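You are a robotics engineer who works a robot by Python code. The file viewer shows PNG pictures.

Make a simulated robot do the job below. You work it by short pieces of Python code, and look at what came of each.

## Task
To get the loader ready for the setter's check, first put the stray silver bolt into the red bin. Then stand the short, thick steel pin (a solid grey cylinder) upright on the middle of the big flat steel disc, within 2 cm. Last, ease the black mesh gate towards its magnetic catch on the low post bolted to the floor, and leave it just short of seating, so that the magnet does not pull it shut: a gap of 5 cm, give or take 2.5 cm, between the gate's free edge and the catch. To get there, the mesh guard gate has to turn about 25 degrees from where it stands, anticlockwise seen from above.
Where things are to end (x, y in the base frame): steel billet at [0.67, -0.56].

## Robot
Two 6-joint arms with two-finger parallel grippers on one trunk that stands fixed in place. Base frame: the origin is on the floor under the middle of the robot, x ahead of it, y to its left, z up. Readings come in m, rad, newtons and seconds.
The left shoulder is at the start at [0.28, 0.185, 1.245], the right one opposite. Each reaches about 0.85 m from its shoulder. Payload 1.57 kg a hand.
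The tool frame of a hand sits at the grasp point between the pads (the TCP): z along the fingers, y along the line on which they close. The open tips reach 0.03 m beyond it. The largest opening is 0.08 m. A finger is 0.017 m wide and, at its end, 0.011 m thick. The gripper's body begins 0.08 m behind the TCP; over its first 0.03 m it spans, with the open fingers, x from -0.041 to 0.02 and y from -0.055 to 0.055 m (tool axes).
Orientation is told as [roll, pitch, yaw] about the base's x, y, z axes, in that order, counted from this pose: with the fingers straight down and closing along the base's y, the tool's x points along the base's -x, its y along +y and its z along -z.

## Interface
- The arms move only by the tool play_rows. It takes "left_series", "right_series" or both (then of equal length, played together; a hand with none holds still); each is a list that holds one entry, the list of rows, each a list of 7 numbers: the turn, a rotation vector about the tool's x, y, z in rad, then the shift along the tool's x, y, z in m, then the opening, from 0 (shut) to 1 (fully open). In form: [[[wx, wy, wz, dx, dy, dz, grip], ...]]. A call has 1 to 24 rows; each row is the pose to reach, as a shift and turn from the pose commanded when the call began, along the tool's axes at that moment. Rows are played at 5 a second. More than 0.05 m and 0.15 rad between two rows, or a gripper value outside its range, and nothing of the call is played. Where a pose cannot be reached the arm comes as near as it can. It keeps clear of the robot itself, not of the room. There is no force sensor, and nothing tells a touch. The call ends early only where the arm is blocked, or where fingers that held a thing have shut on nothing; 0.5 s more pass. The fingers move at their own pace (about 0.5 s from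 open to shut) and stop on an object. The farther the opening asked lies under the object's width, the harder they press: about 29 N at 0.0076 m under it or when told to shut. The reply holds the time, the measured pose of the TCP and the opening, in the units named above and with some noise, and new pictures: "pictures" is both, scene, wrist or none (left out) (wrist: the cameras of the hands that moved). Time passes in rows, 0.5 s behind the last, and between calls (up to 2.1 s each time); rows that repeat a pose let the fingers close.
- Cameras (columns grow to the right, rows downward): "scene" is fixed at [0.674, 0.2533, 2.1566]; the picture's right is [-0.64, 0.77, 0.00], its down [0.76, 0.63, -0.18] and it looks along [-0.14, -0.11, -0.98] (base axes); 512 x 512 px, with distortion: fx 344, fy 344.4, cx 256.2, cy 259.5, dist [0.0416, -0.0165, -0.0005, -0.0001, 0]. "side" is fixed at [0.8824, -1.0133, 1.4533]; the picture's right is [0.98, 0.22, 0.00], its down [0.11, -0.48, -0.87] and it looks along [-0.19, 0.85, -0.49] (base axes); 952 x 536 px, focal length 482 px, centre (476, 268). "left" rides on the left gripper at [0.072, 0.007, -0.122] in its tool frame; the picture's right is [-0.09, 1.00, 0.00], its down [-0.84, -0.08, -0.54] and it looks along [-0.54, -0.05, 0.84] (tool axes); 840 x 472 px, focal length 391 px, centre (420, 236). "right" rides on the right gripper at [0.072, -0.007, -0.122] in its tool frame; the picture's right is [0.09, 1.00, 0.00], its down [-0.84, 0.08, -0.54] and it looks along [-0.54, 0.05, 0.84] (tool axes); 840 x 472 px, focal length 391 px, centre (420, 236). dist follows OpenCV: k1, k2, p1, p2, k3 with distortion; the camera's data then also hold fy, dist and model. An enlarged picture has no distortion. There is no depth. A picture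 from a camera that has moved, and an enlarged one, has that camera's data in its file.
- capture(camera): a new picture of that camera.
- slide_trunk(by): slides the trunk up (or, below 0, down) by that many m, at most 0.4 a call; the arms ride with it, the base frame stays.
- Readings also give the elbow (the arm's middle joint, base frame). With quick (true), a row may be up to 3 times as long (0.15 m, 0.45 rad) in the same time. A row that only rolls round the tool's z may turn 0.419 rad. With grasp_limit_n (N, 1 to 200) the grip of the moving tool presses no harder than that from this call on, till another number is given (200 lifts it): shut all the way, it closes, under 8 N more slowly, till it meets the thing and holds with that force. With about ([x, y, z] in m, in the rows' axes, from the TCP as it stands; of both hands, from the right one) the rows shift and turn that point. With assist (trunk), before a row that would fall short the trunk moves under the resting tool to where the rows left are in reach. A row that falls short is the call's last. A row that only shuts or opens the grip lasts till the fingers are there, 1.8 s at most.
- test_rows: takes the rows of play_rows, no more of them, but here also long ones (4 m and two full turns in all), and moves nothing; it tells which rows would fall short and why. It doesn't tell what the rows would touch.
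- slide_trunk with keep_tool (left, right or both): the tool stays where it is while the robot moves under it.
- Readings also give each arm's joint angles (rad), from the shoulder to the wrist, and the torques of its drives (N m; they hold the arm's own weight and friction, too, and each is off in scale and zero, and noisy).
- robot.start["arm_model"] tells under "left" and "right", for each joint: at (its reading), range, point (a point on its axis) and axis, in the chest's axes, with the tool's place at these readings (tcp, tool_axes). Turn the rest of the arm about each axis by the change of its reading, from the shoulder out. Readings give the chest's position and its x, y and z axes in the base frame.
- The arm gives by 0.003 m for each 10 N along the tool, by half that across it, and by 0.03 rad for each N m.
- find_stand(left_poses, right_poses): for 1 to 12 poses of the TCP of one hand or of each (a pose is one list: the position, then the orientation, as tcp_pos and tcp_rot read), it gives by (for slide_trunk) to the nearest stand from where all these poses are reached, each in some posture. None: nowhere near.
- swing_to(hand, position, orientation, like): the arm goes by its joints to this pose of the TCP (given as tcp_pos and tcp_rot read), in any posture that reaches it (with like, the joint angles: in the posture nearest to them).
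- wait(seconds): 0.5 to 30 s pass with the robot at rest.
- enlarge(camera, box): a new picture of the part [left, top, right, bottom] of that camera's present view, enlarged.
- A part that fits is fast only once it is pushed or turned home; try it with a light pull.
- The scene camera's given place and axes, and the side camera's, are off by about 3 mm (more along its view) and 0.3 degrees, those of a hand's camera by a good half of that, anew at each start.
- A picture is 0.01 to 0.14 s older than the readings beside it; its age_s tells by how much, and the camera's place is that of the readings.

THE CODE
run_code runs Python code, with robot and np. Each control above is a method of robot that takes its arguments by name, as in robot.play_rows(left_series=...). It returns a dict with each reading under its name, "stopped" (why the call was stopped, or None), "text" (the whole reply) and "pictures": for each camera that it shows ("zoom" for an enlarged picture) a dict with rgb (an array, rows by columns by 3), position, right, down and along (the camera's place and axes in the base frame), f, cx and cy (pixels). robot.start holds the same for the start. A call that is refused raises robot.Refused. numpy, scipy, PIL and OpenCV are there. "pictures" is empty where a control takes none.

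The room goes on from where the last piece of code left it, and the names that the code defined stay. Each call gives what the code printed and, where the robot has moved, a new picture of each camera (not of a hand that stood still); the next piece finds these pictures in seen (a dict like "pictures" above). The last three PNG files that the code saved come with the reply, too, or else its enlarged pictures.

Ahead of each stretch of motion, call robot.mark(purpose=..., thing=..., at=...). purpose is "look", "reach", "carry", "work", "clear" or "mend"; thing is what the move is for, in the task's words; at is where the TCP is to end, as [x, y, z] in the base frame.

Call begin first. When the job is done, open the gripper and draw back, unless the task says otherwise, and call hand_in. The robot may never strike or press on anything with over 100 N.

Request:
begin()

```text
The code runs in /workdir/runs/start0.
time_s: 0.0
left_tcp_pos: [0.5534, 0.2536, 1.2737]
left_tcp_rot: [0.001, 0.0, 0.0]
left_width: 0.08
left_joint angles: [0.244, -0.11, 0.0, 2.068, 0.0, 1.185, -0.243]
left_joint torques: [-0.06, -5.6, -0.05, -4.73, 0.01, 0.02, -0.03]
left_elbow: [0.2803, 0.1865, 1.5751]
right_tcp_pos: [0.575, -0.2026, 1.2419]
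right_tcp_rot: [0.0, -0.001, -0.001]
right_width: 0.0801
right_joint angles: [0.061, -0.042, 0.0, 2.112, 0.0, 1.072, -0.059]
right_joint torques: [0.12, -5.49, -0.19, -3.18, -0.03, 0.01, -0.03]
right_elbow: [0.303, -0.1843, 1.5752]
trunk travel left (down, up): [-0.84, 0.15]
chest position: [0.2804, -0.0001, 1.2449]
chest axes: [[1.0, 0.0, -0.0001], [0.0, 1.0, 0.0], [0.0001, 0.0, 1.0]]
at 0 s; pictures: scene, right, left, side
```

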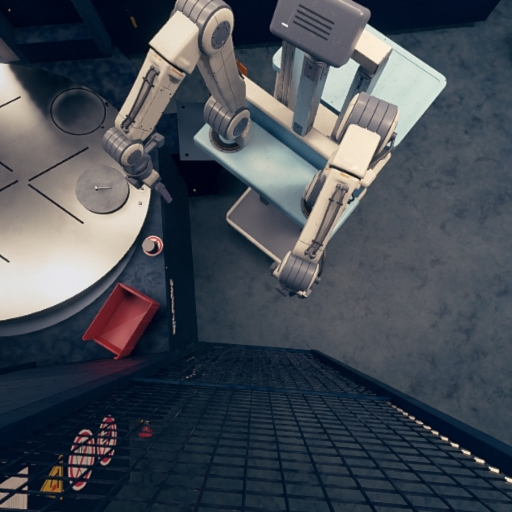

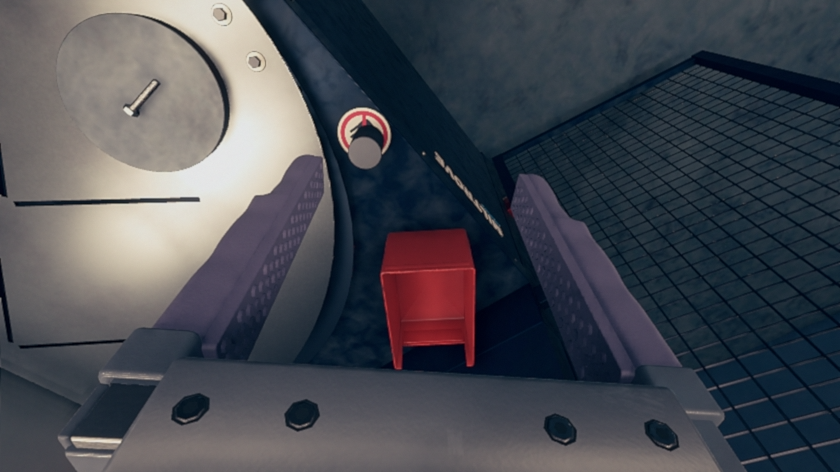

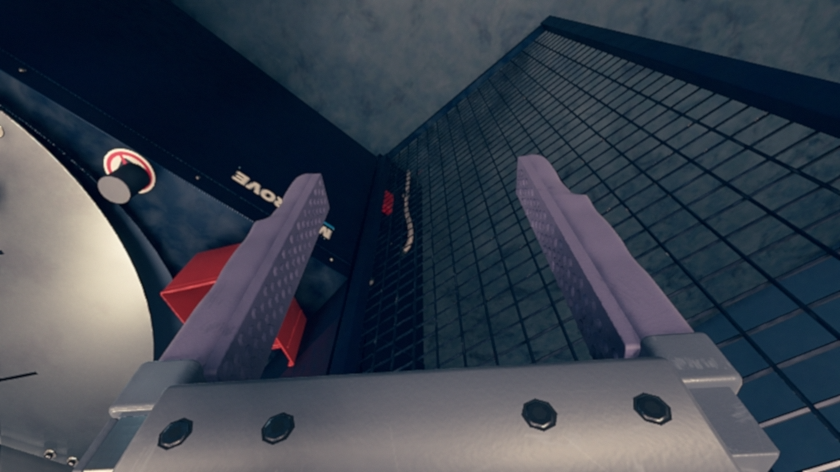

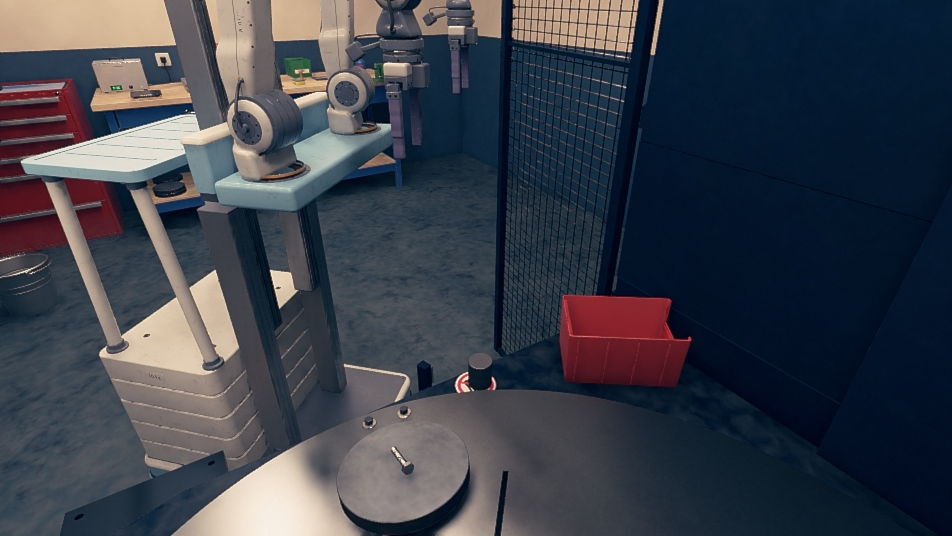

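```python
s=robot.start
print(s.keys())
for k,v in s.items():
    if k not in('pictures','text'): print(k,v)
for c,p in s['pictures'].items():
    print(c,{k:v for k,v in p.items() if k!='rgb'})
from PIL import Image
z=robot.enlarge(camera='side',box=[320,330,560,536])
print({k:v for k,v in z['pictures']['zoom'].items() if k!='rgb'}, z['pictures']['zoom']['rgb'].shape)
z2=robot.enlarge(camera='scene',box=[40,80,280,380])
```

```text
dict_keys(['stopped', 'text', 'time_s', 'left_tcp_pos', 'left_tcp_rot', 'left_width', 'left_joint angles', 'left_joint torques', 'left_elbow', 'right_tcp_pos', 'right_tcp_rot', 'right_width', 'right_joint angles', 'right_joint torques', 'right_elbow', 'trunk travel left (down, up)', 'chest position', 'chest axes', 'pictures', 'arm_model'])
stopped None
time_s 0.0
left_tcp_pos [0.5534, 0.2536, 1.2737]
left_tcp_rot [0.001, 0.0, 0.0]
left_width 0.08
left_joint angles [0.244, -0.11, 0.0, 2.068, 0.0, 1.185, -0.243]
left_joint torques [-0.06, -5.6, -0.05, -4.73, 0.01, 0.02, -0.03]
left_elbow [0.2803, 0.1865, 1.5751]
right_tcp_pos [0.575, -0.2026, 1.2419]
right_tcp_rot [0.0, -0.001, -0.001]
right_width 0.0801
right_joint angles [0.061, -0.042, 0.0, 2.112, 0.0, 1.072, -0.059]
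right_joint torques [0.12, -5.49, -0.19, -3.18, -0.03, 0.01, -0.03]
right_elbow [0.303, -0.1843, 1.5752]
trunk travel left (down, up) [-0.84, 0.15]
chest position [0.2804, -0.0001, 1.2449]
chest axes [[1.0, 0.0, -0.0001], [0.0, 1.0, 0.0], [0.0001, 0.0, 1.0]]
arm_model {'left': {'at': [0.24347, -0.11048, 0.0, 2.06752, -0.00017, 1.18438, -0.24347], 'range': [[-1.95477, 1.95477], [-0.31416, 2.70526], [0.0, 0.0], [0.03491, 2.56563], [-2.86234, 2.86234], [-2.00713, 2.00713], [-3.00197, 3.00197]], 'point': [[-0.0001, 0.185, -0.0999], [-0.0001, 0.185, 0.0001], [-0.0106, 0.1824, 0.0981], [-0.001, 0.1848, 0.3306], [0.0958, 0.2088, 0.3284], [0.2739, 0.2531, 0.2537], [0.2739, 0.2531, 0.1837]], 'axis': [[-0.0001, 0.0, 1.0], [-0.2411, 0.9705, 0.0], [0.0, 0.0, 0.0], [-0.2411, 0.9705, 0.0], [-0.899, -0.2233, 0.3767], [-0.241, 0.9705, 0.0001], [-0.0001, -0.0001, 1.0]], 'slides': [False, False, False, False, False, False, False], 'tcp': [0.2739, 0.2531, 0.0287], 'tool_axes': [[-1.0, 0.0, -0.0001], [0.0, 1.0, 0.0001], [0.0001, 0.0001, -1.0]]}, 'right': {'at': [0.06021, -0.04189, 0.0, 2.11098, -0.00017, 1.07233, -0.06021], 'range': [[-1.95477, 1.95477], [-0.31416, 2.70526], [0.0, 0.0], [0.03491, 2.56563], [-2.86234, 2.86234], [-2.00713, 2.00713], [-3.00197, 3.00197]], 'point': [[-0.0001, -0.185, -0.0999], [-0.0001, -0.185, 0.0001], [-0.0042, -0.1848, 0.0986], [0.0216, -0.1863, 0.3299], [0.1203, -0.1923, 0.3165], [0.294, -0.2027, 0.2218], [0.294, -0.2028, 0.1518]], 'axis': [[0.0001, 0.0, -1.0], [0.0602, 0.9982, 0.0], [0.0, 0.0, 0.0], [0.0602, 0.9982, 0.0], [0.8768, -0.0529, -0.4779], [0.0602, 0.9982, -0.0001], [0.0002, -0.0001, -1.0]], 'slides': [False, False, False, False, False, False, False], 'tcp': [0.294, -0.2028, -0.0032], 'tool_axes': [[-1.0, 0.0, -0.0002], [0.0, 1.0, -0.0001], [0.0002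, -0.0001, -1.0]]}}
scene {'position': array([0.674 , 0.2533, 2.1566]), 'right': array([-0.6352,  0.7723,  0.    ]), 'down': array([ 0.7602,  0.6252, -0.1766]), 'along': array([-0.1364, -0.1121, -0.9843]), 'f': 344.0, 'cx': 256.2, 'cy': 259.5, 'fy': 344.4, 'dist': array([ 0.0416, -0.0165, -0.0005, -0.0001,  0.    ]), 'model': 'radial', 'age_s': 0.035}
right {'position': array([ 0.5014, -0.2092,  1.3645]), 'right': array([-9.120e-02,  9.959e-01,  3.000e-04]), 'down': array([0.8377, 0.0765, 0.5408]), 'along': array([ 0.5385,  0.0495, -0.8412]), 'f': 391.1, 'cx': 420.0, 'cy': 236.0, 'age_s': 0.018}
left {'position': array([0.4816, 0.2592, 1.396 ]), 'right': array([9.200e-02, 9.957e-01, 7.000e-04]), 'down': array([ 0.8363, -0.0777,  0.5426]), 'along': array([ 0.5404, -0.0493, -0.8399]), 'f': 391.1, 'cx': 420.0, 'cy': 236.0, 'age_s': 0.019}
side {'position': array([ 0.8824, -1.0133,  1.4533]), 'right': array([0.9754, 0.2204, 0.    ]), 'down': array([ 0.1078, -0.4771, -0.8722]), 'along': array([-0.1922,  0.8508, -0.4891]), 'f': 482.4, 'cx': 476.0, 'cy': 268.0, 'age_s': 0.042}
{'position': array([ 0.8824, -1.0133,  1.4533]), 'right': array([0.9754, 0.2204, 0.    ]), 'down': array([ 0.1078, -0.4771, -0.8722]), 'along': array([-0.1922,  0.8508, -0.4891]), 'f': 1255.1, 'cx': 569.7, 'cy': -161.3, 'age_s': 0.042} (536, 952, 3)
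at 0 s; pictures: 002_zoom.png, 003_zoom.png
```

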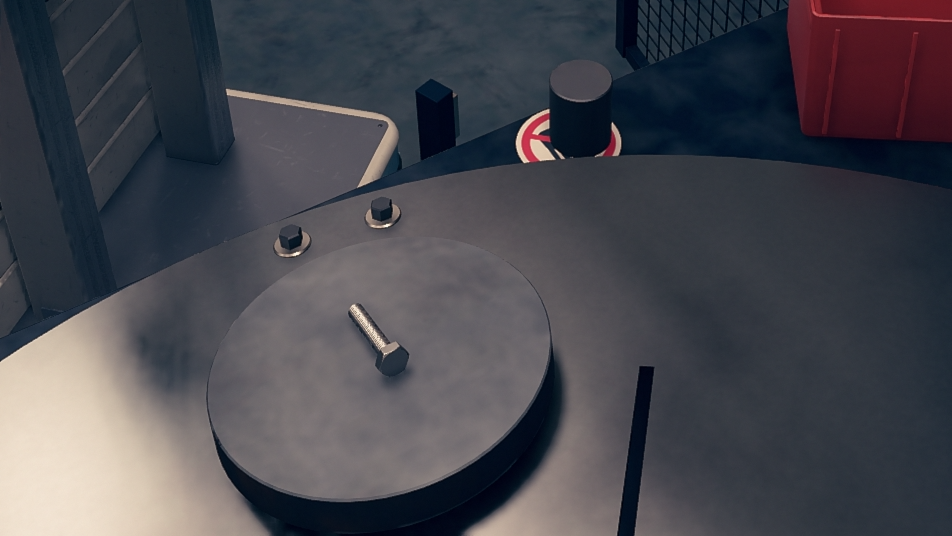

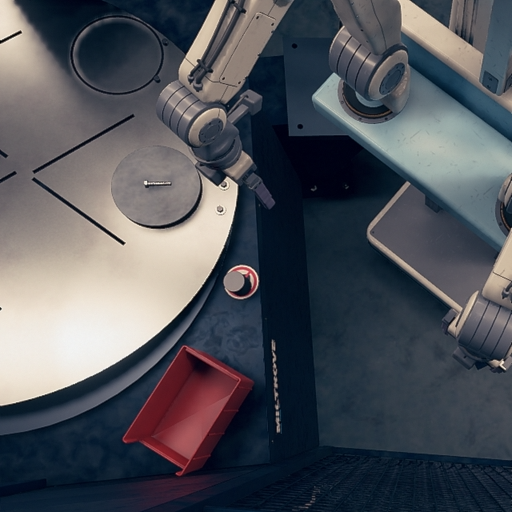

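```python
import cv2, os
from scipy.spatial.transform import Rotation as Rot
def ray(p,u,v):
    f=p['f']; fy=p.get('fy',f)
    if 'dist' in p and p['dist'] is not None:
        K=np.array([[f,0,p['cx']],[0,fy,p['cy']],[0,0,1.]])
        x,y=cv2.undistortPoints(np.array([[[u,v]]],float),K,np.array(p['dist'],float))[0,0]
    else:
        x=(u-p['cx'])/f; y=(v-p['cy'])/fy
    d=x*np.array(p['right'])+y*np.array(p['down'])+np.array(p['along'])
    return np.array(p['position'],float), d/np.linalg.norm(d)
def onz(p,u,v,z):
    o,d=ray(p,u,v); return o+d*(z-o[2])/d[2]
def proj(p,X):
    X=np.atleast_2d(np.array(X,float))-p['position']
    c=np.stack([X@p['right'],X@p['down'],X@p['along']],1)
    x=c[:,0]/c[:,2]; y=c[:,1]/c[:,2]
    if 'dist' in p and p['dist'] is not None:
        k1,k2,p1,p2,k3=p['dist']; r2=x*x+y*y; k=1+k1*r2+k2*r2**2+k3*r2**3
        x,y=x*k+2*p1*x*y+p2*(r2+2*x*x), y*k+p1*(r2+2*y*y)+2*p2*x*y
    return np.squeeze(np.stack([p['f']*x+p['cx'],p.get('fy',p['f'])*y+p['cy']],1))
def tri(*obs):
    A=np.zeros((3,3));b=np.zeros(3);R=[]
    for p,u,v in obs:
        o,d=ray(p,u,v);M=np.eye(3)-np.outer(d,d);A+=M;b+=M@o;R.append((o,M))
    X=np.linalg.solve(A,b)
    return X,[round(float(np.linalg.norm(M@(X-o))),4) for o,M in R]
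def zoom(cam,box): return robot.enlarge(camera=cam,box=box)['pictures']['zoom']
def save(p,name,gamma=1.0,scale=1):
    a=p['rgb'] if isinstance(p,dict) else p
    a=(255*(a/255.)**gamma).astype(np.uint8)
    if scale!=1: a=cv2.resize(a,None,fx=scale,fy=scale,interpolation=cv2.INTER_CUBIC)
    Image.fromarray(a).save(name)
np.set_printoptions(precision=4,suppress=True)
S0=robot.start['pictures']
Z={}
Z['sc_disc']=zoom('scene',[62,145,148,231])
Z['r_disc']=zoom('right',[0,5,300,180])
Z['si_disc']=zoom('side',[320,415,500,530])
for k in Z: print(k,Z[k]['rgb'].shape,Z[k]['f'],Z[k]['cx'],Z[k]['cy'])
```

```text
sc_disc (512, 512, 3) 2063.9 1153.5 680.1
r_disc (472, 840, 3) 1054.7 1132.8 623.0
si_disc (536, 952, 3) 2248.2 783.6 -685.1
at 0 s; pictures: 004_zoom.png, 005_zoom.png, 006_zoom.png
```

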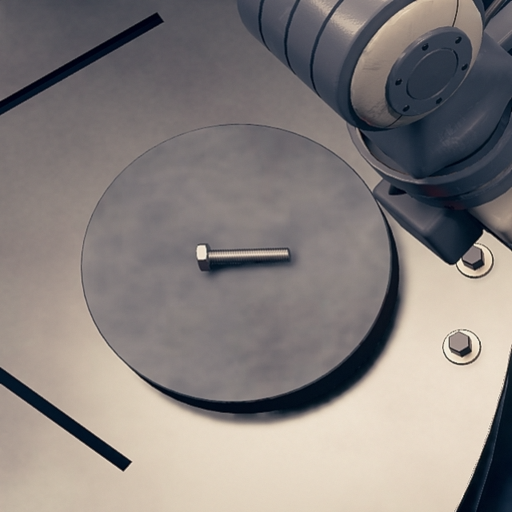

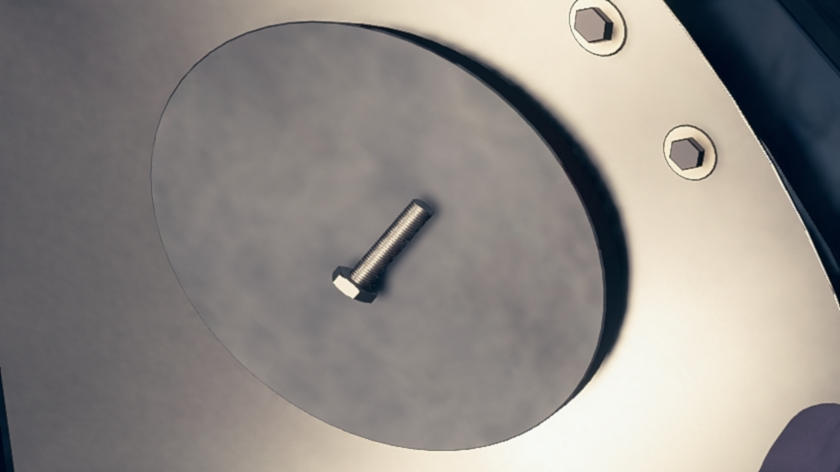

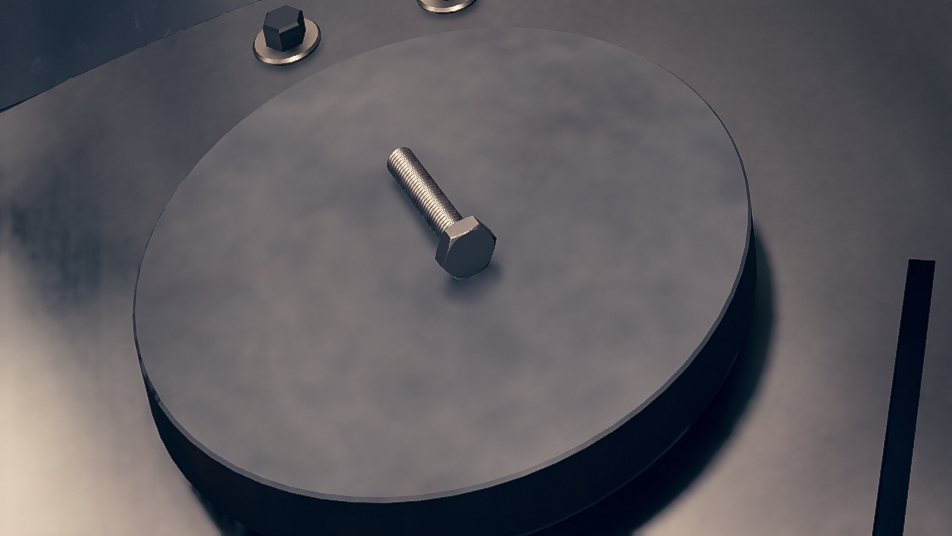

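```python
a,b,c=Z['sc_disc'],Z['r_disc'],Z['si_disc']
print('tip',tri((a,290,254.5),(b,424,207),(c,399,159)))
print('head end',tri((a,197,257.5),(b,350,289),(c,470,253)))
print('hex1',tri((a,471,257),(b,590,24),(c,283,17)))
from scipy.optimize import least_squares
ed={'a':[(82,265),(240,124),(391,255),(240,401),(130,366),(340,163),(125,166),(350,351)],
'b':[(151,175),(310,21),(604,300),(440,451),(200,59),(250,368),(560,408),(500,91)],
'c':[(134,315),(515,28),(750,200),(385,498),(250,116),(668,70),(600,432),(205,450)]}
for z in [0.90,0.92,0.93,0.94,0.95,0.96]:
    out=[]
    for k,p in zip('abc',(a,b,c)):
        P=np.array([onz(p,u,v,z)[:2] for u,v in ed[k]])
        r=least_squares(lambda q:np.linalg.norm(P-q[:2],axis=1)-q[2],[*P.mean(0),.09])
        out.append(r.x)
    print(z,*out)
Z['sc_pin']=zoom('scene',[110,203,196,289])
Z['r_pin']=zoom('right',[290,95,440,180])
Z['si_pin']=zoom('side',[400,330,560,420])
```

```text
tip (array([ 0.6378, -0.5338,  0.8348]), [0.002, 0.002, 0.0034])
head end (array([ 0.6779, -0.5729,  0.8467]), [0.0007, 0.0026, 0.0032])
hex1 (array([ 0.5574, -0.4556,  0.8015]), [0.001, 0.0029, 0.0035])
0.9 [ 0.6634 -0.5189  0.0962] [ 0.6428 -0.5173  0.0901] [ 0.6905 -0.6064  0.0837]
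0.92 [ 0.6635 -0.5066  0.0947] [ 0.6367 -0.504   0.0862] [ 0.6974 -0.6211  0.0807]
0.93 [ 0.6636 -0.5004  0.0939] [ 0.6336 -0.4974  0.0842] [ 0.7009 -0.6285  0.0792]
0.94 [ 0.6637 -0.4943  0.0932] [ 0.6306 -0.4908  0.0823] [ 0.7044 -0.6359  0.0777]
0.95 [ 0.6638 -0.4881  0.0924] [ 0.6276 -0.4841  0.0804] [ 0.7078 -0.6432  0.0761]
0.96 [ 0.6639 -0.482   0.0916] [ 0.6245 -0.4775  0.0784] [ 0.7113 -0.6506  0.0746]
at 0 s; pictures: 007_zoom.png, 008_zoom.png, 009_zoom.png
```

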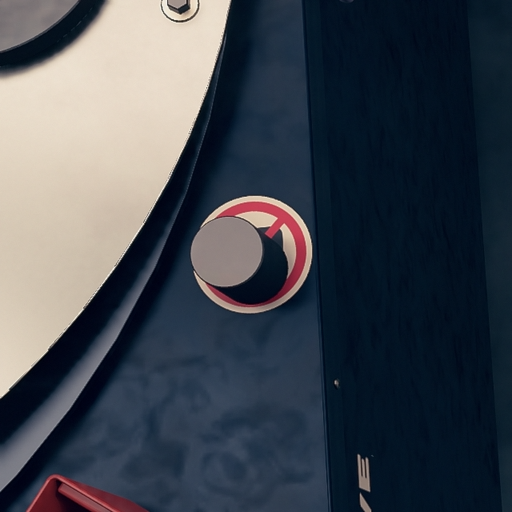

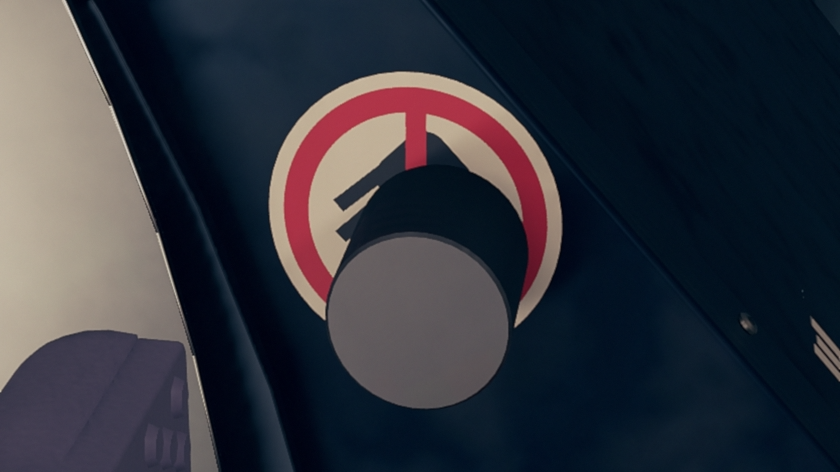

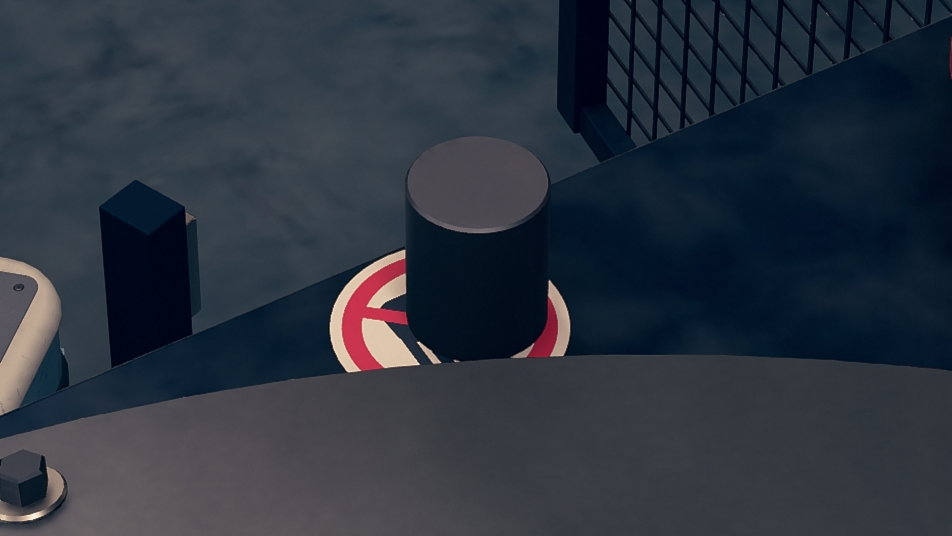

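```python
for z in [0.82,0.825,0.83,0.835,0.84]:
    out=[]
    for k,p in zip('abc',(a,b,c)):
        P=np.array([onz(p,u,v,z)[:2] for u,v in ed[k]])
        r=least_squares(lambda q:np.linalg.norm(P-q[:2],axis=1)-q[2],[*P.mean(0),.09])
        out.append(r.x)
    print(z,*out)
A,B,C=Z['sc_pin'],Z['r_pin'],Z['si_pin']
top,e=tri((A,227,252),(B,418,321),(C,478,183));print('pin top',top,e)
for p,u0,u1 in ((A,191,263.5),(B,327,510),(C,405,551)):
    print('dia',(u1-u0)/p['f']*np.dot(top-p['position'],p['along']))
st,e=tri((A,253,254),(B,416,213),(C,450,325));print('sticker',st,e)
print('pin base',[ (z,onz(B,443,165,z),onz(C,478,364,z)) for z in (0.72,0.73,0.74,0.75)])
# bin
print('bin rim corners')
print(tri((S0['scene'],118,283),(S0['right'],381,272),(S0['side'],569,337)))
print(tri((S0['scene'],159,305),(S0['right'],475,267),(S0['side'],563,295)))
for z in (0,.1,.2,.3,.4,.5): 
    X=onz(C,142,207,z);print(X,proj(S0['scene'],X),proj(S0['right'],X),proj(S0['left'],X))
print('gate foot',onz(C,575,131,0.03),onz(C,575,131,0.1))
Z['sc_post']=zoom('scene',[240,225,370,355]); save(Z['sc_post'],'a.png',0.6,2)
Z['si_gate']=zoom('side',[380,0,760,400]); save(Z['si_gate'],'b.png',0.6,1.5)
save(S0['scene'],'c.png',0.55,2)
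```

```text
0.82 [ 0.6627 -0.568   0.1024] [ 0.6671 -0.5703  0.1056] [ 0.6628 -0.5476  0.0958]
0.825 [ 0.6627 -0.5649  0.102 ] [ 0.6656 -0.567   0.1046] [ 0.6645 -0.5513  0.0951]
0.83 [ 0.6628 -0.5619  0.1016] [ 0.6641 -0.5637  0.1036] [ 0.6662 -0.555   0.0943]
0.835 [ 0.6628 -0.5588  0.1012] [ 0.6626 -0.5604  0.1027] [ 0.668  -0.5586  0.0935]
0.84 [ 0.6629 -0.5557  0.1008] [ 0.661  -0.5571  0.1017] [ 0.6697 -0.5623  0.0928]
pin top [ 0.7192 -0.2697  0.8099] [0.0027, 0.0024, 0.0042]
dia 0.04858873349991642
dia 0.04895072246362841
dia 0.04978816092248371
sticker [ 0.7105 -0.2774  0.7507] [0.0026, 0.0029, 0.0048]
pin base [(0.72, array([ 0.7034, -0.2751,  0.72  ]), array([ 0.7218, -0.2602,  0.72  ])), (0.73, array([ 0.7003, -0.2741,  0.73  ]), array([ 0.724 , -0.2704,  0.73  ])), (0.74, array([ 0.6972, -0.2731,  0.74  ]), array([ 0.7261, -0.2807,  0.74  ])), (0.75, array([ 0.694 , -0.2721,  0.75  ]), array([ 0.7283, -0.291 ,  0.75  ]))]
bin rim corners
(array([ 0.8917, -0.2345,  0.8722]), [0.0006, 0.0019, 0.0018])
(array([ 0.8667, -0.0747,  0.8645]), [0.0144, 0.0131, 0.0058])
[0.2783 0.5872 0.    ] [338.3128 306.1184] [717.9982 -80.6059] [ 534.7089 -120.1445]
[0.3199 0.4771 0.1   ] [323.1531 298.9127] [693.6525 -70.404 ] [ 499.4411 -101.7843]
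[0.3615 0.367  0.2   ] [306.6125 291.0513] [665.7993 -58.7323] [459.938  -81.2193]
[0.403  0.2568 0.3   ] [288.4823 282.4353] [633.6219 -45.2485] [415.388  -58.0269]
[0.4446 0.1467 0.4   ] [268.5054 272.9428] [596.0285 -29.4952] [364.7578 -31.6693]
[0.4862 0.0366 0.5   ] [246.3611 262.422 ] [551.5262 -10.8468] [306.7117  -1.4509]
gate foot [0.5899 0.7126 0.03  ] [0.6043 0.6277 0.1   ]
at 0 s; pictures: a.png, b.png, c.png
```

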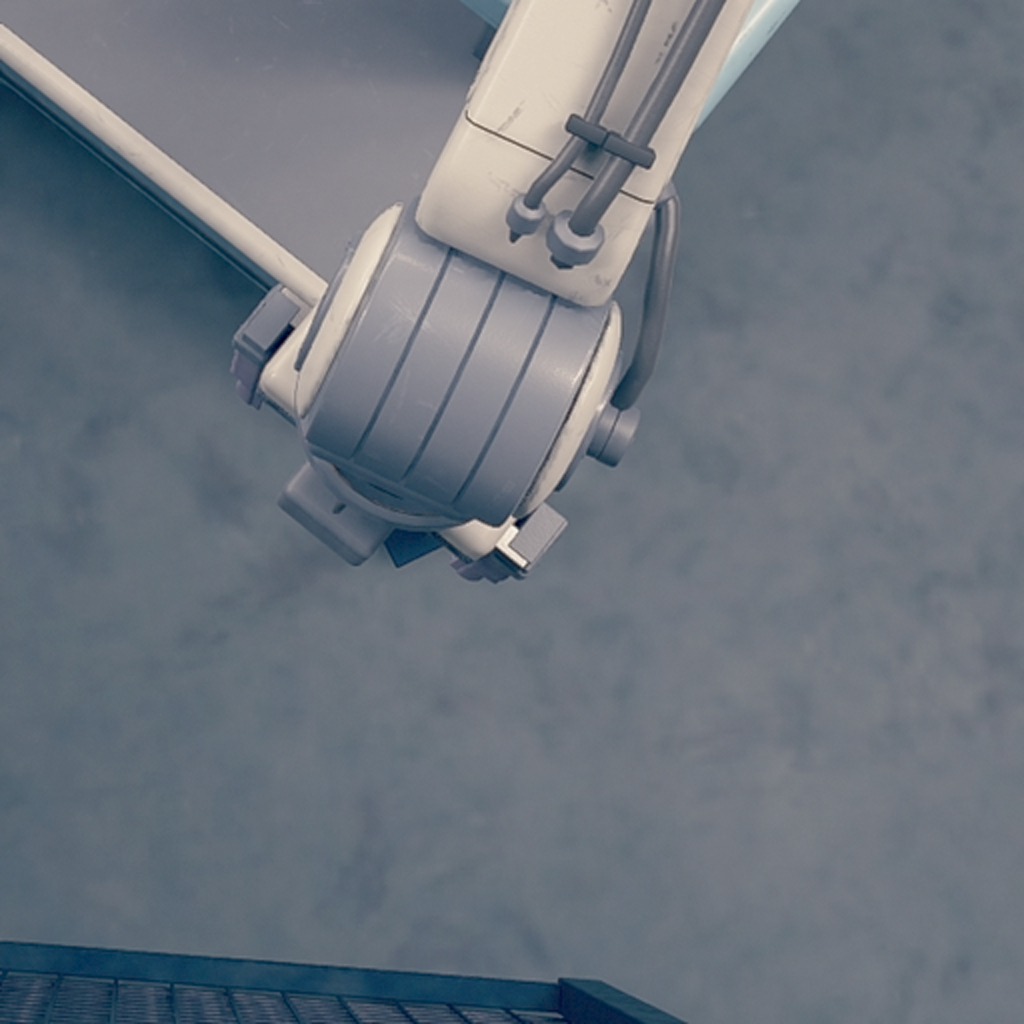

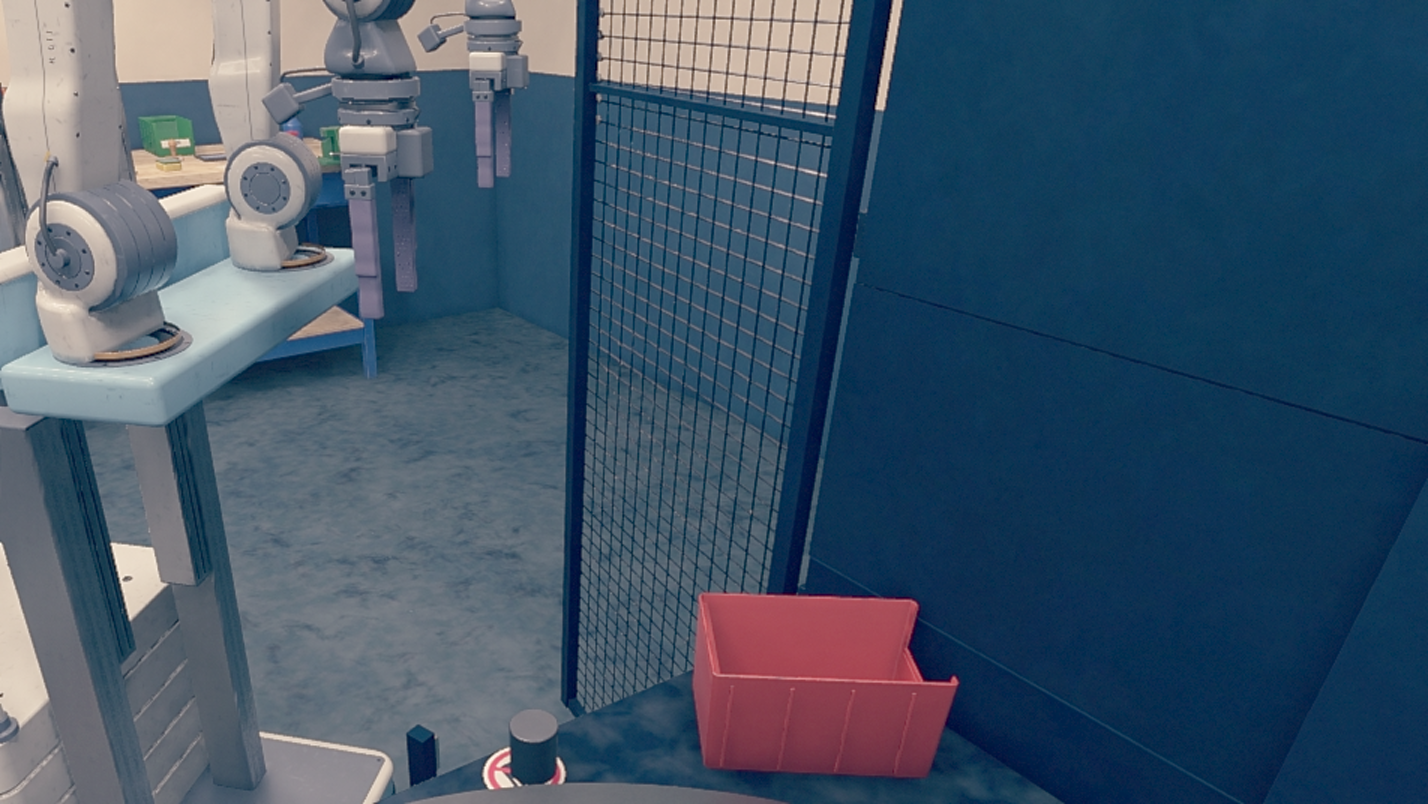

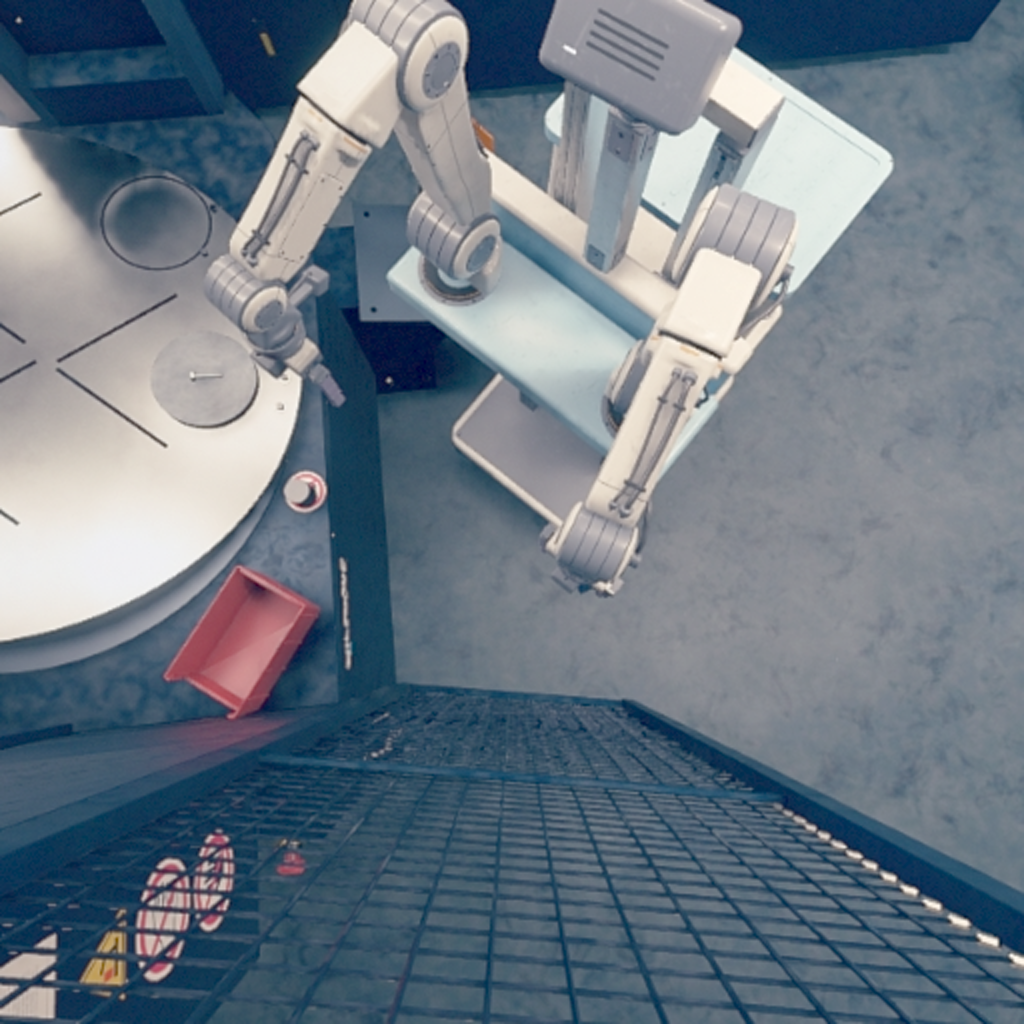

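```python
Z['sc_free']=zoom('scene',[295,330,415,450]); save(Z['sc_free'],'a.png',0.5,2)
Z['sc_hinge']=zoom('scene',[105,310,225,430]); save(Z['sc_hinge'],'b.png',0.45,2)
save(S0['left'],'c.png',0.5,1.8)
```

```text
at 0 s; pictures: a.png, b.png, c.png
```

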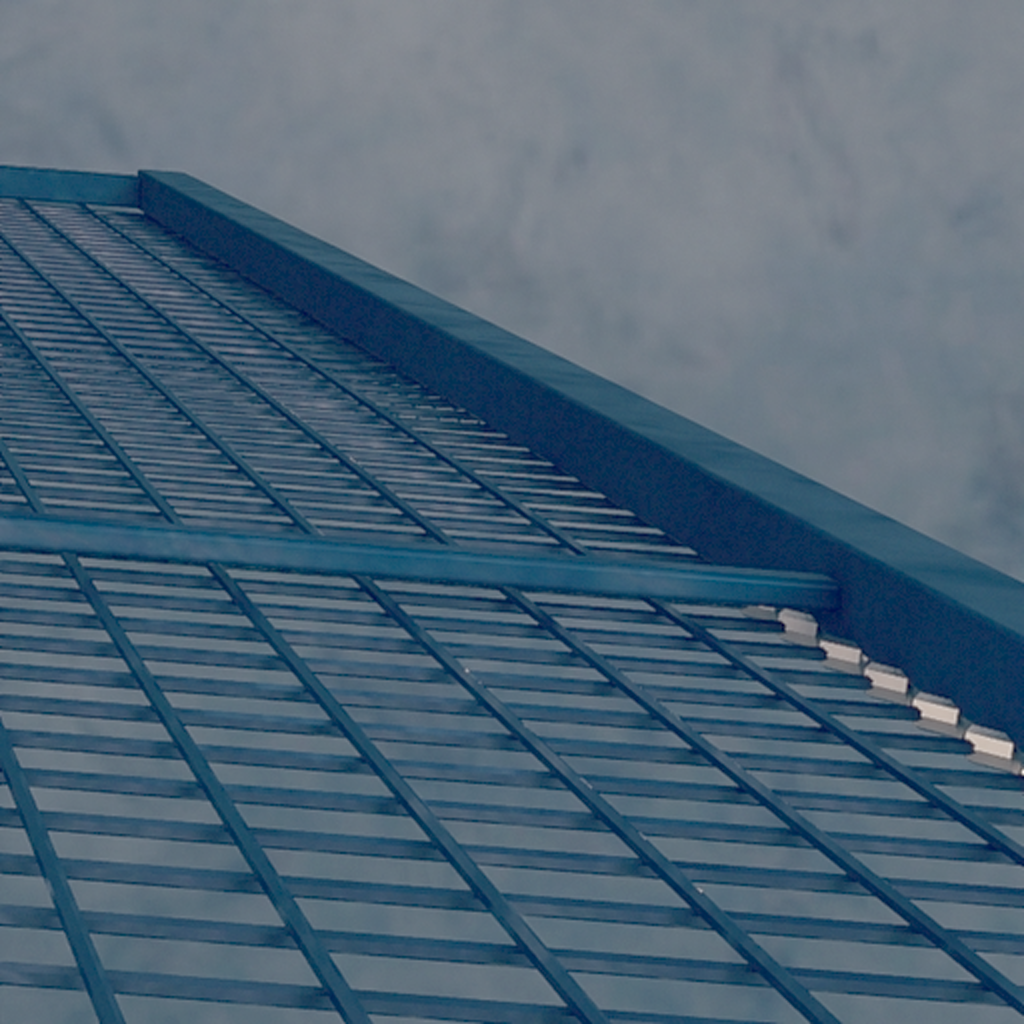

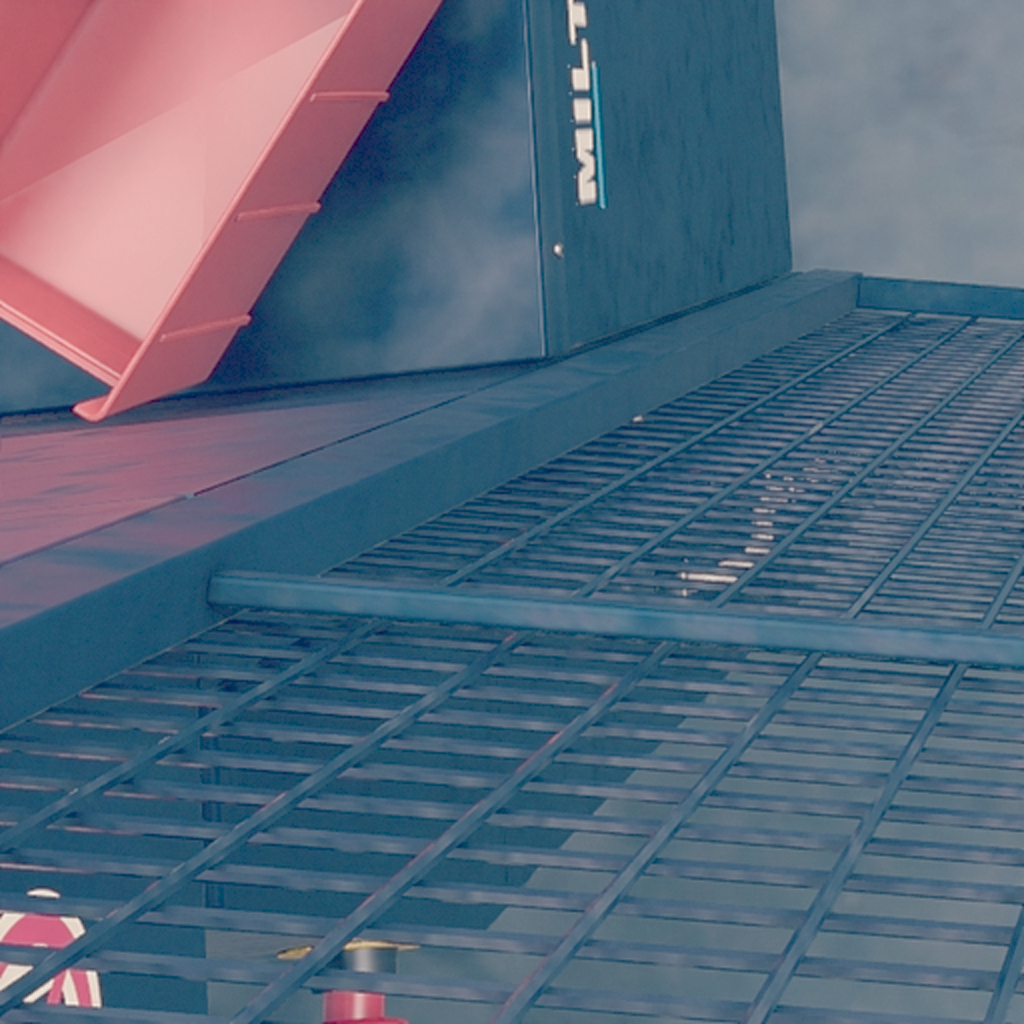

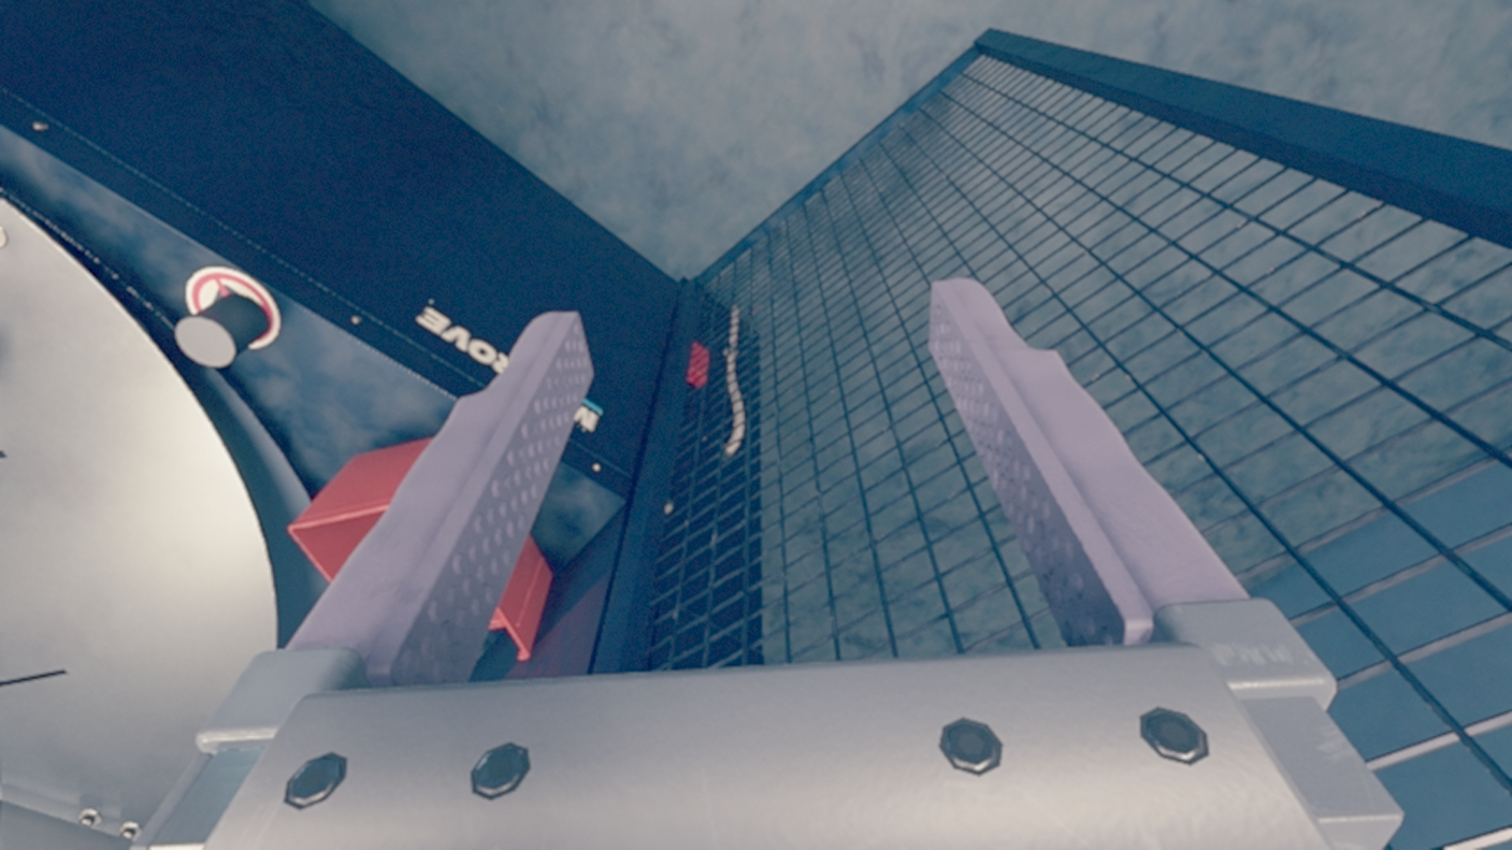

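```python
F,H=Z['sc_free'],Z['sc_hinge'];G=Z['si_gate']
print('outer front foot',tri((F,92.5,86),(S0['left'],550,16),(S0['right'],700,51),(C,558,108)))
X,e=tri((F,69.5,85),(C,575,131));print('inner front foot',X,e)
zf=X[2]
print('inner back foot',onz(F,69,104,zf), onz(F,69.5,85,zf),onz(F,92.5,86,zf))
print('hinge stile inner front',onz(H,430,137,zf),'outer front',onz(H,408,134.5,zf),'inner back',onz(H,428,154,zf))
print('mid rail free',tri((F,417,296),(G,594/1.5,86/1.5)),'hinge',tri((H,105,295),(G,835/1.5,127/1.5)))
Z['si_top']=zoom('side',[470,0,700,130]); save(Z['si_top'],'a.png',0.5,1.5)
Z['l_foot']=zoom('left',[500,0,680,100]); save(Z['l_foot'],'b.png',0.5,1.5)
Z['l_hinge']=zoom('left',[300,130,480,400]); save(Z['l_hinge'],'c.png',0.45,1.8)
```

```text
outer front foot (array([0.5879, 0.6181, 0.1244]), [0.0107, 0.0058, 0.0051, 0.0051])
inner front foot [0.6027 0.5948 0.1263] [0.0071, 0.0071]
inner back foot [0.6155 0.6082 0.1263] [0.5958 0.5937 0.1263] [0.5773 0.6181 0.1263]
hinge stile inner front [0.9443 0.1036 0.1263] outer front [0.9605 0.0788 0.1263] inner back [0.9627 0.1161 0.1263]
mid rail free (array([0.6184, 0.6007, 1.3319]), [0.0074, 0.0074]) hinge (array([0.9559, 0.1127, 1.3341]), [0.0006, 0.0006])
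at 0 s; pictures: a.png, b.png, c.png
```

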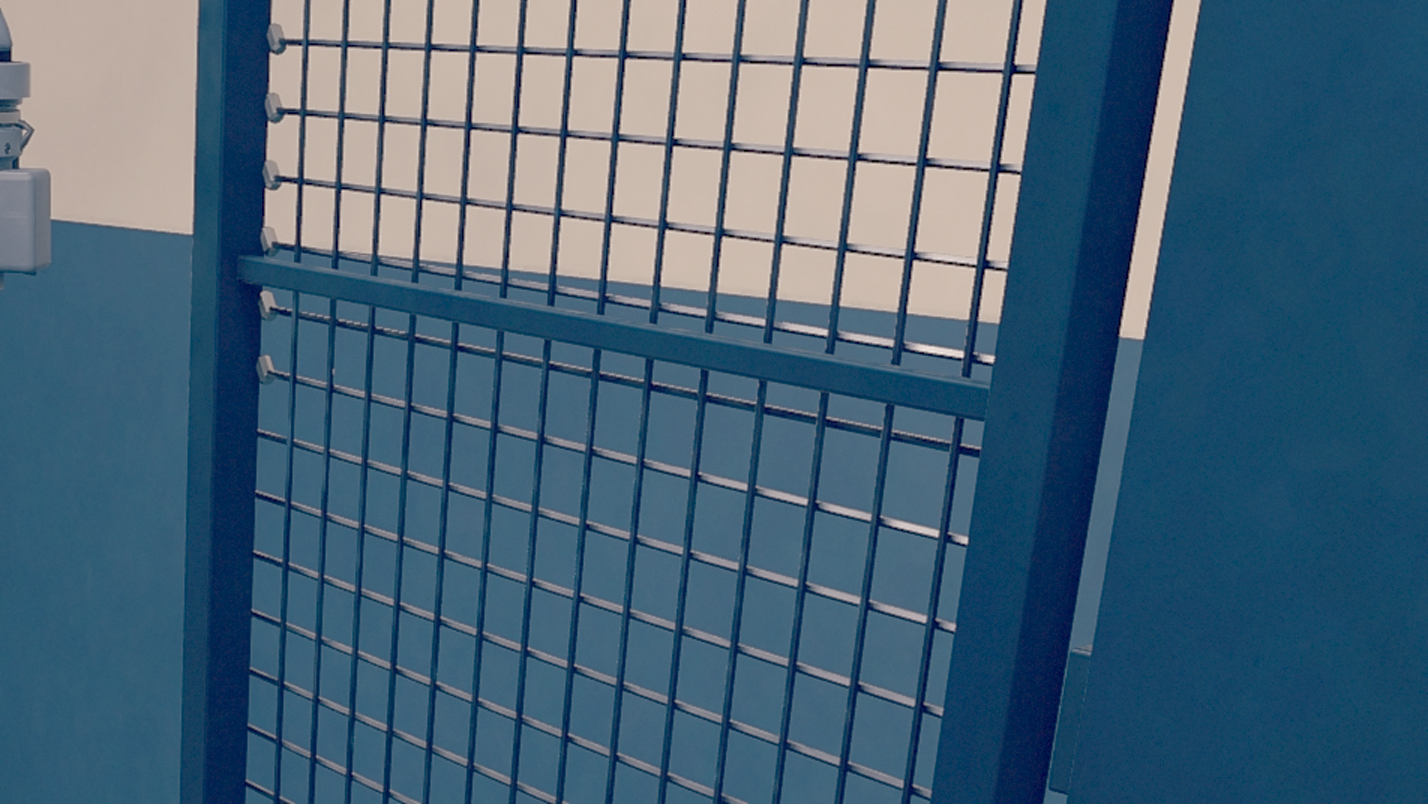

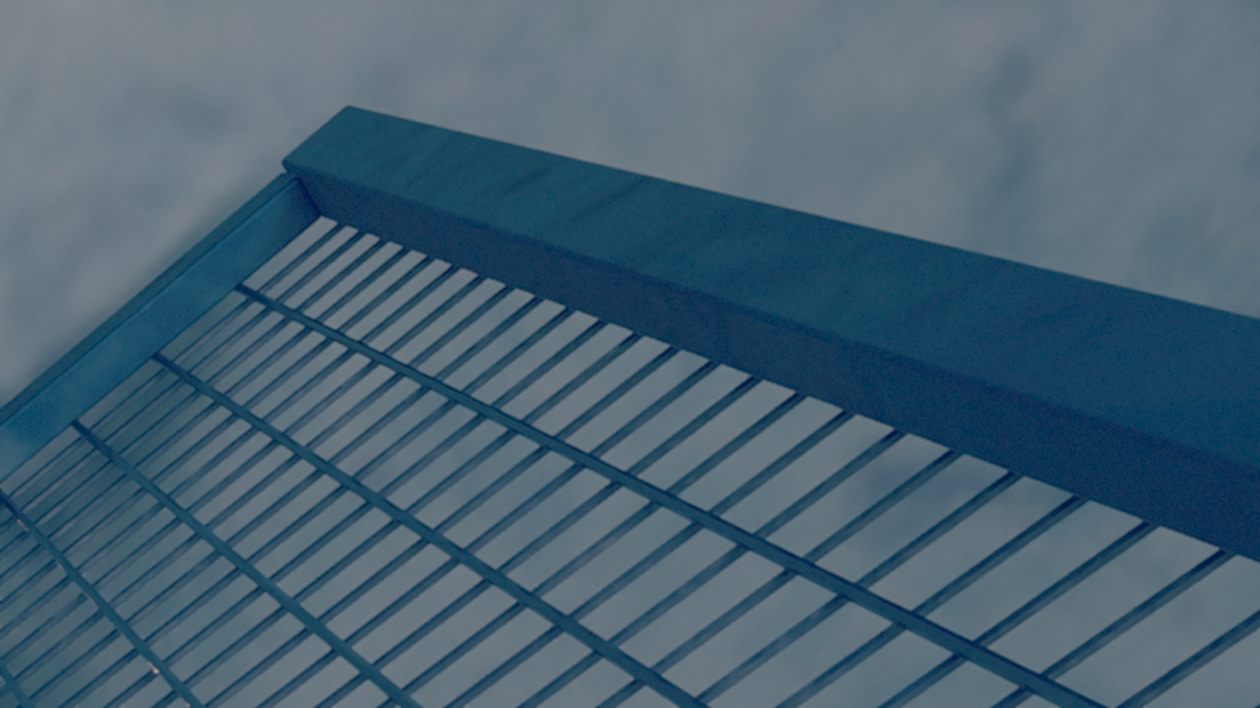

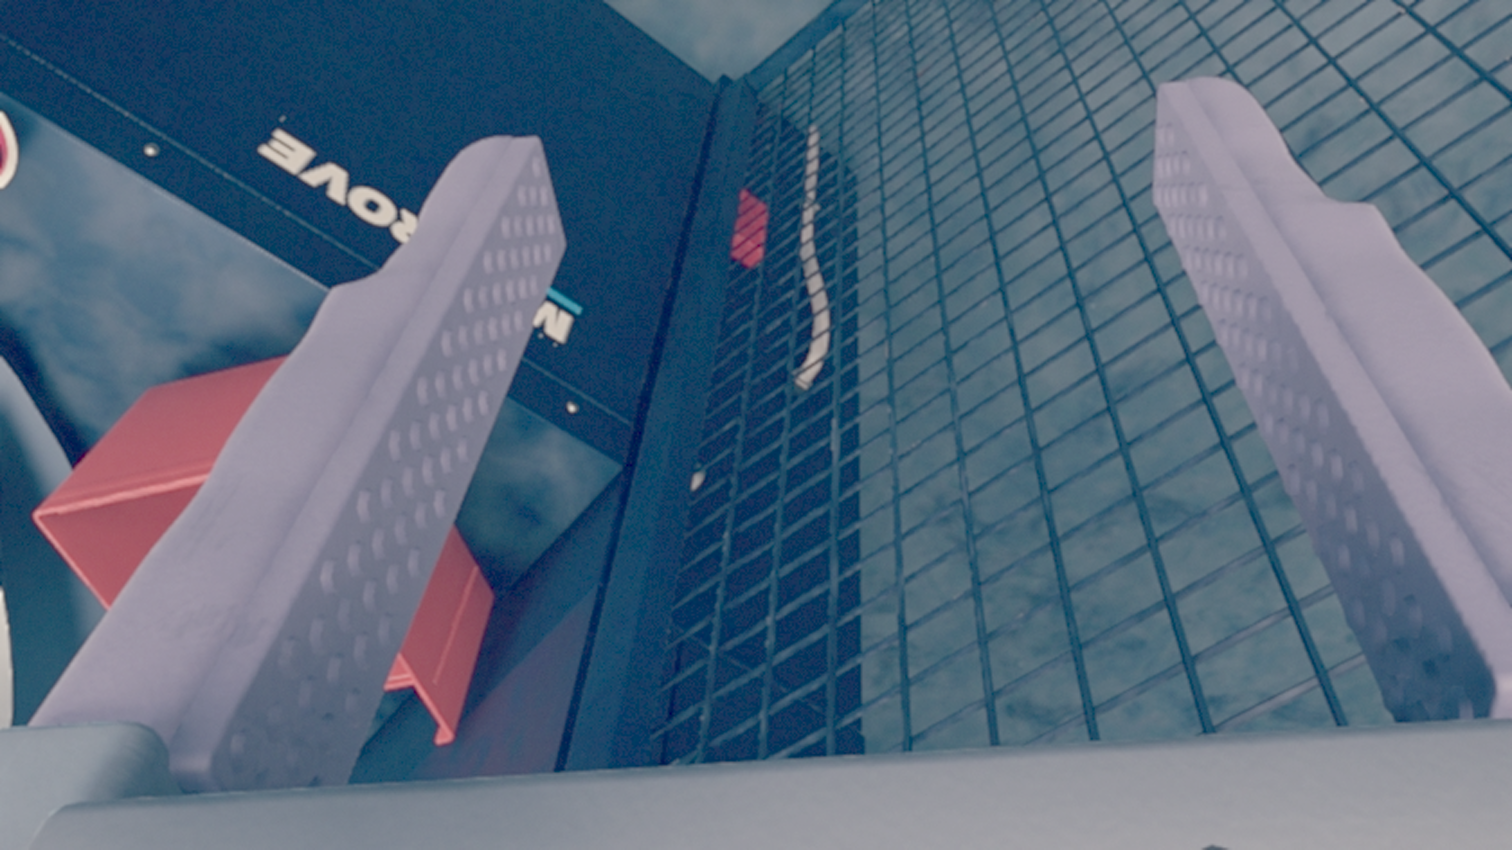

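```python
Z['sc_bin']=zoom('scene',[75,275,165,365]); save(Z['sc_bin'],'a.png',0.7,2)
Z['si_bin']=zoom('side',[540,285,720,395]); save(Z['si_bin'],'b.png',0.7,1)
Z['si_hand']=zoom('side',[300,0,500,170]); save(Z['si_hand'],'c.png',0.7,1.5)
```

```text
at 0 s; pictures: a.png, b.png, c.png
```

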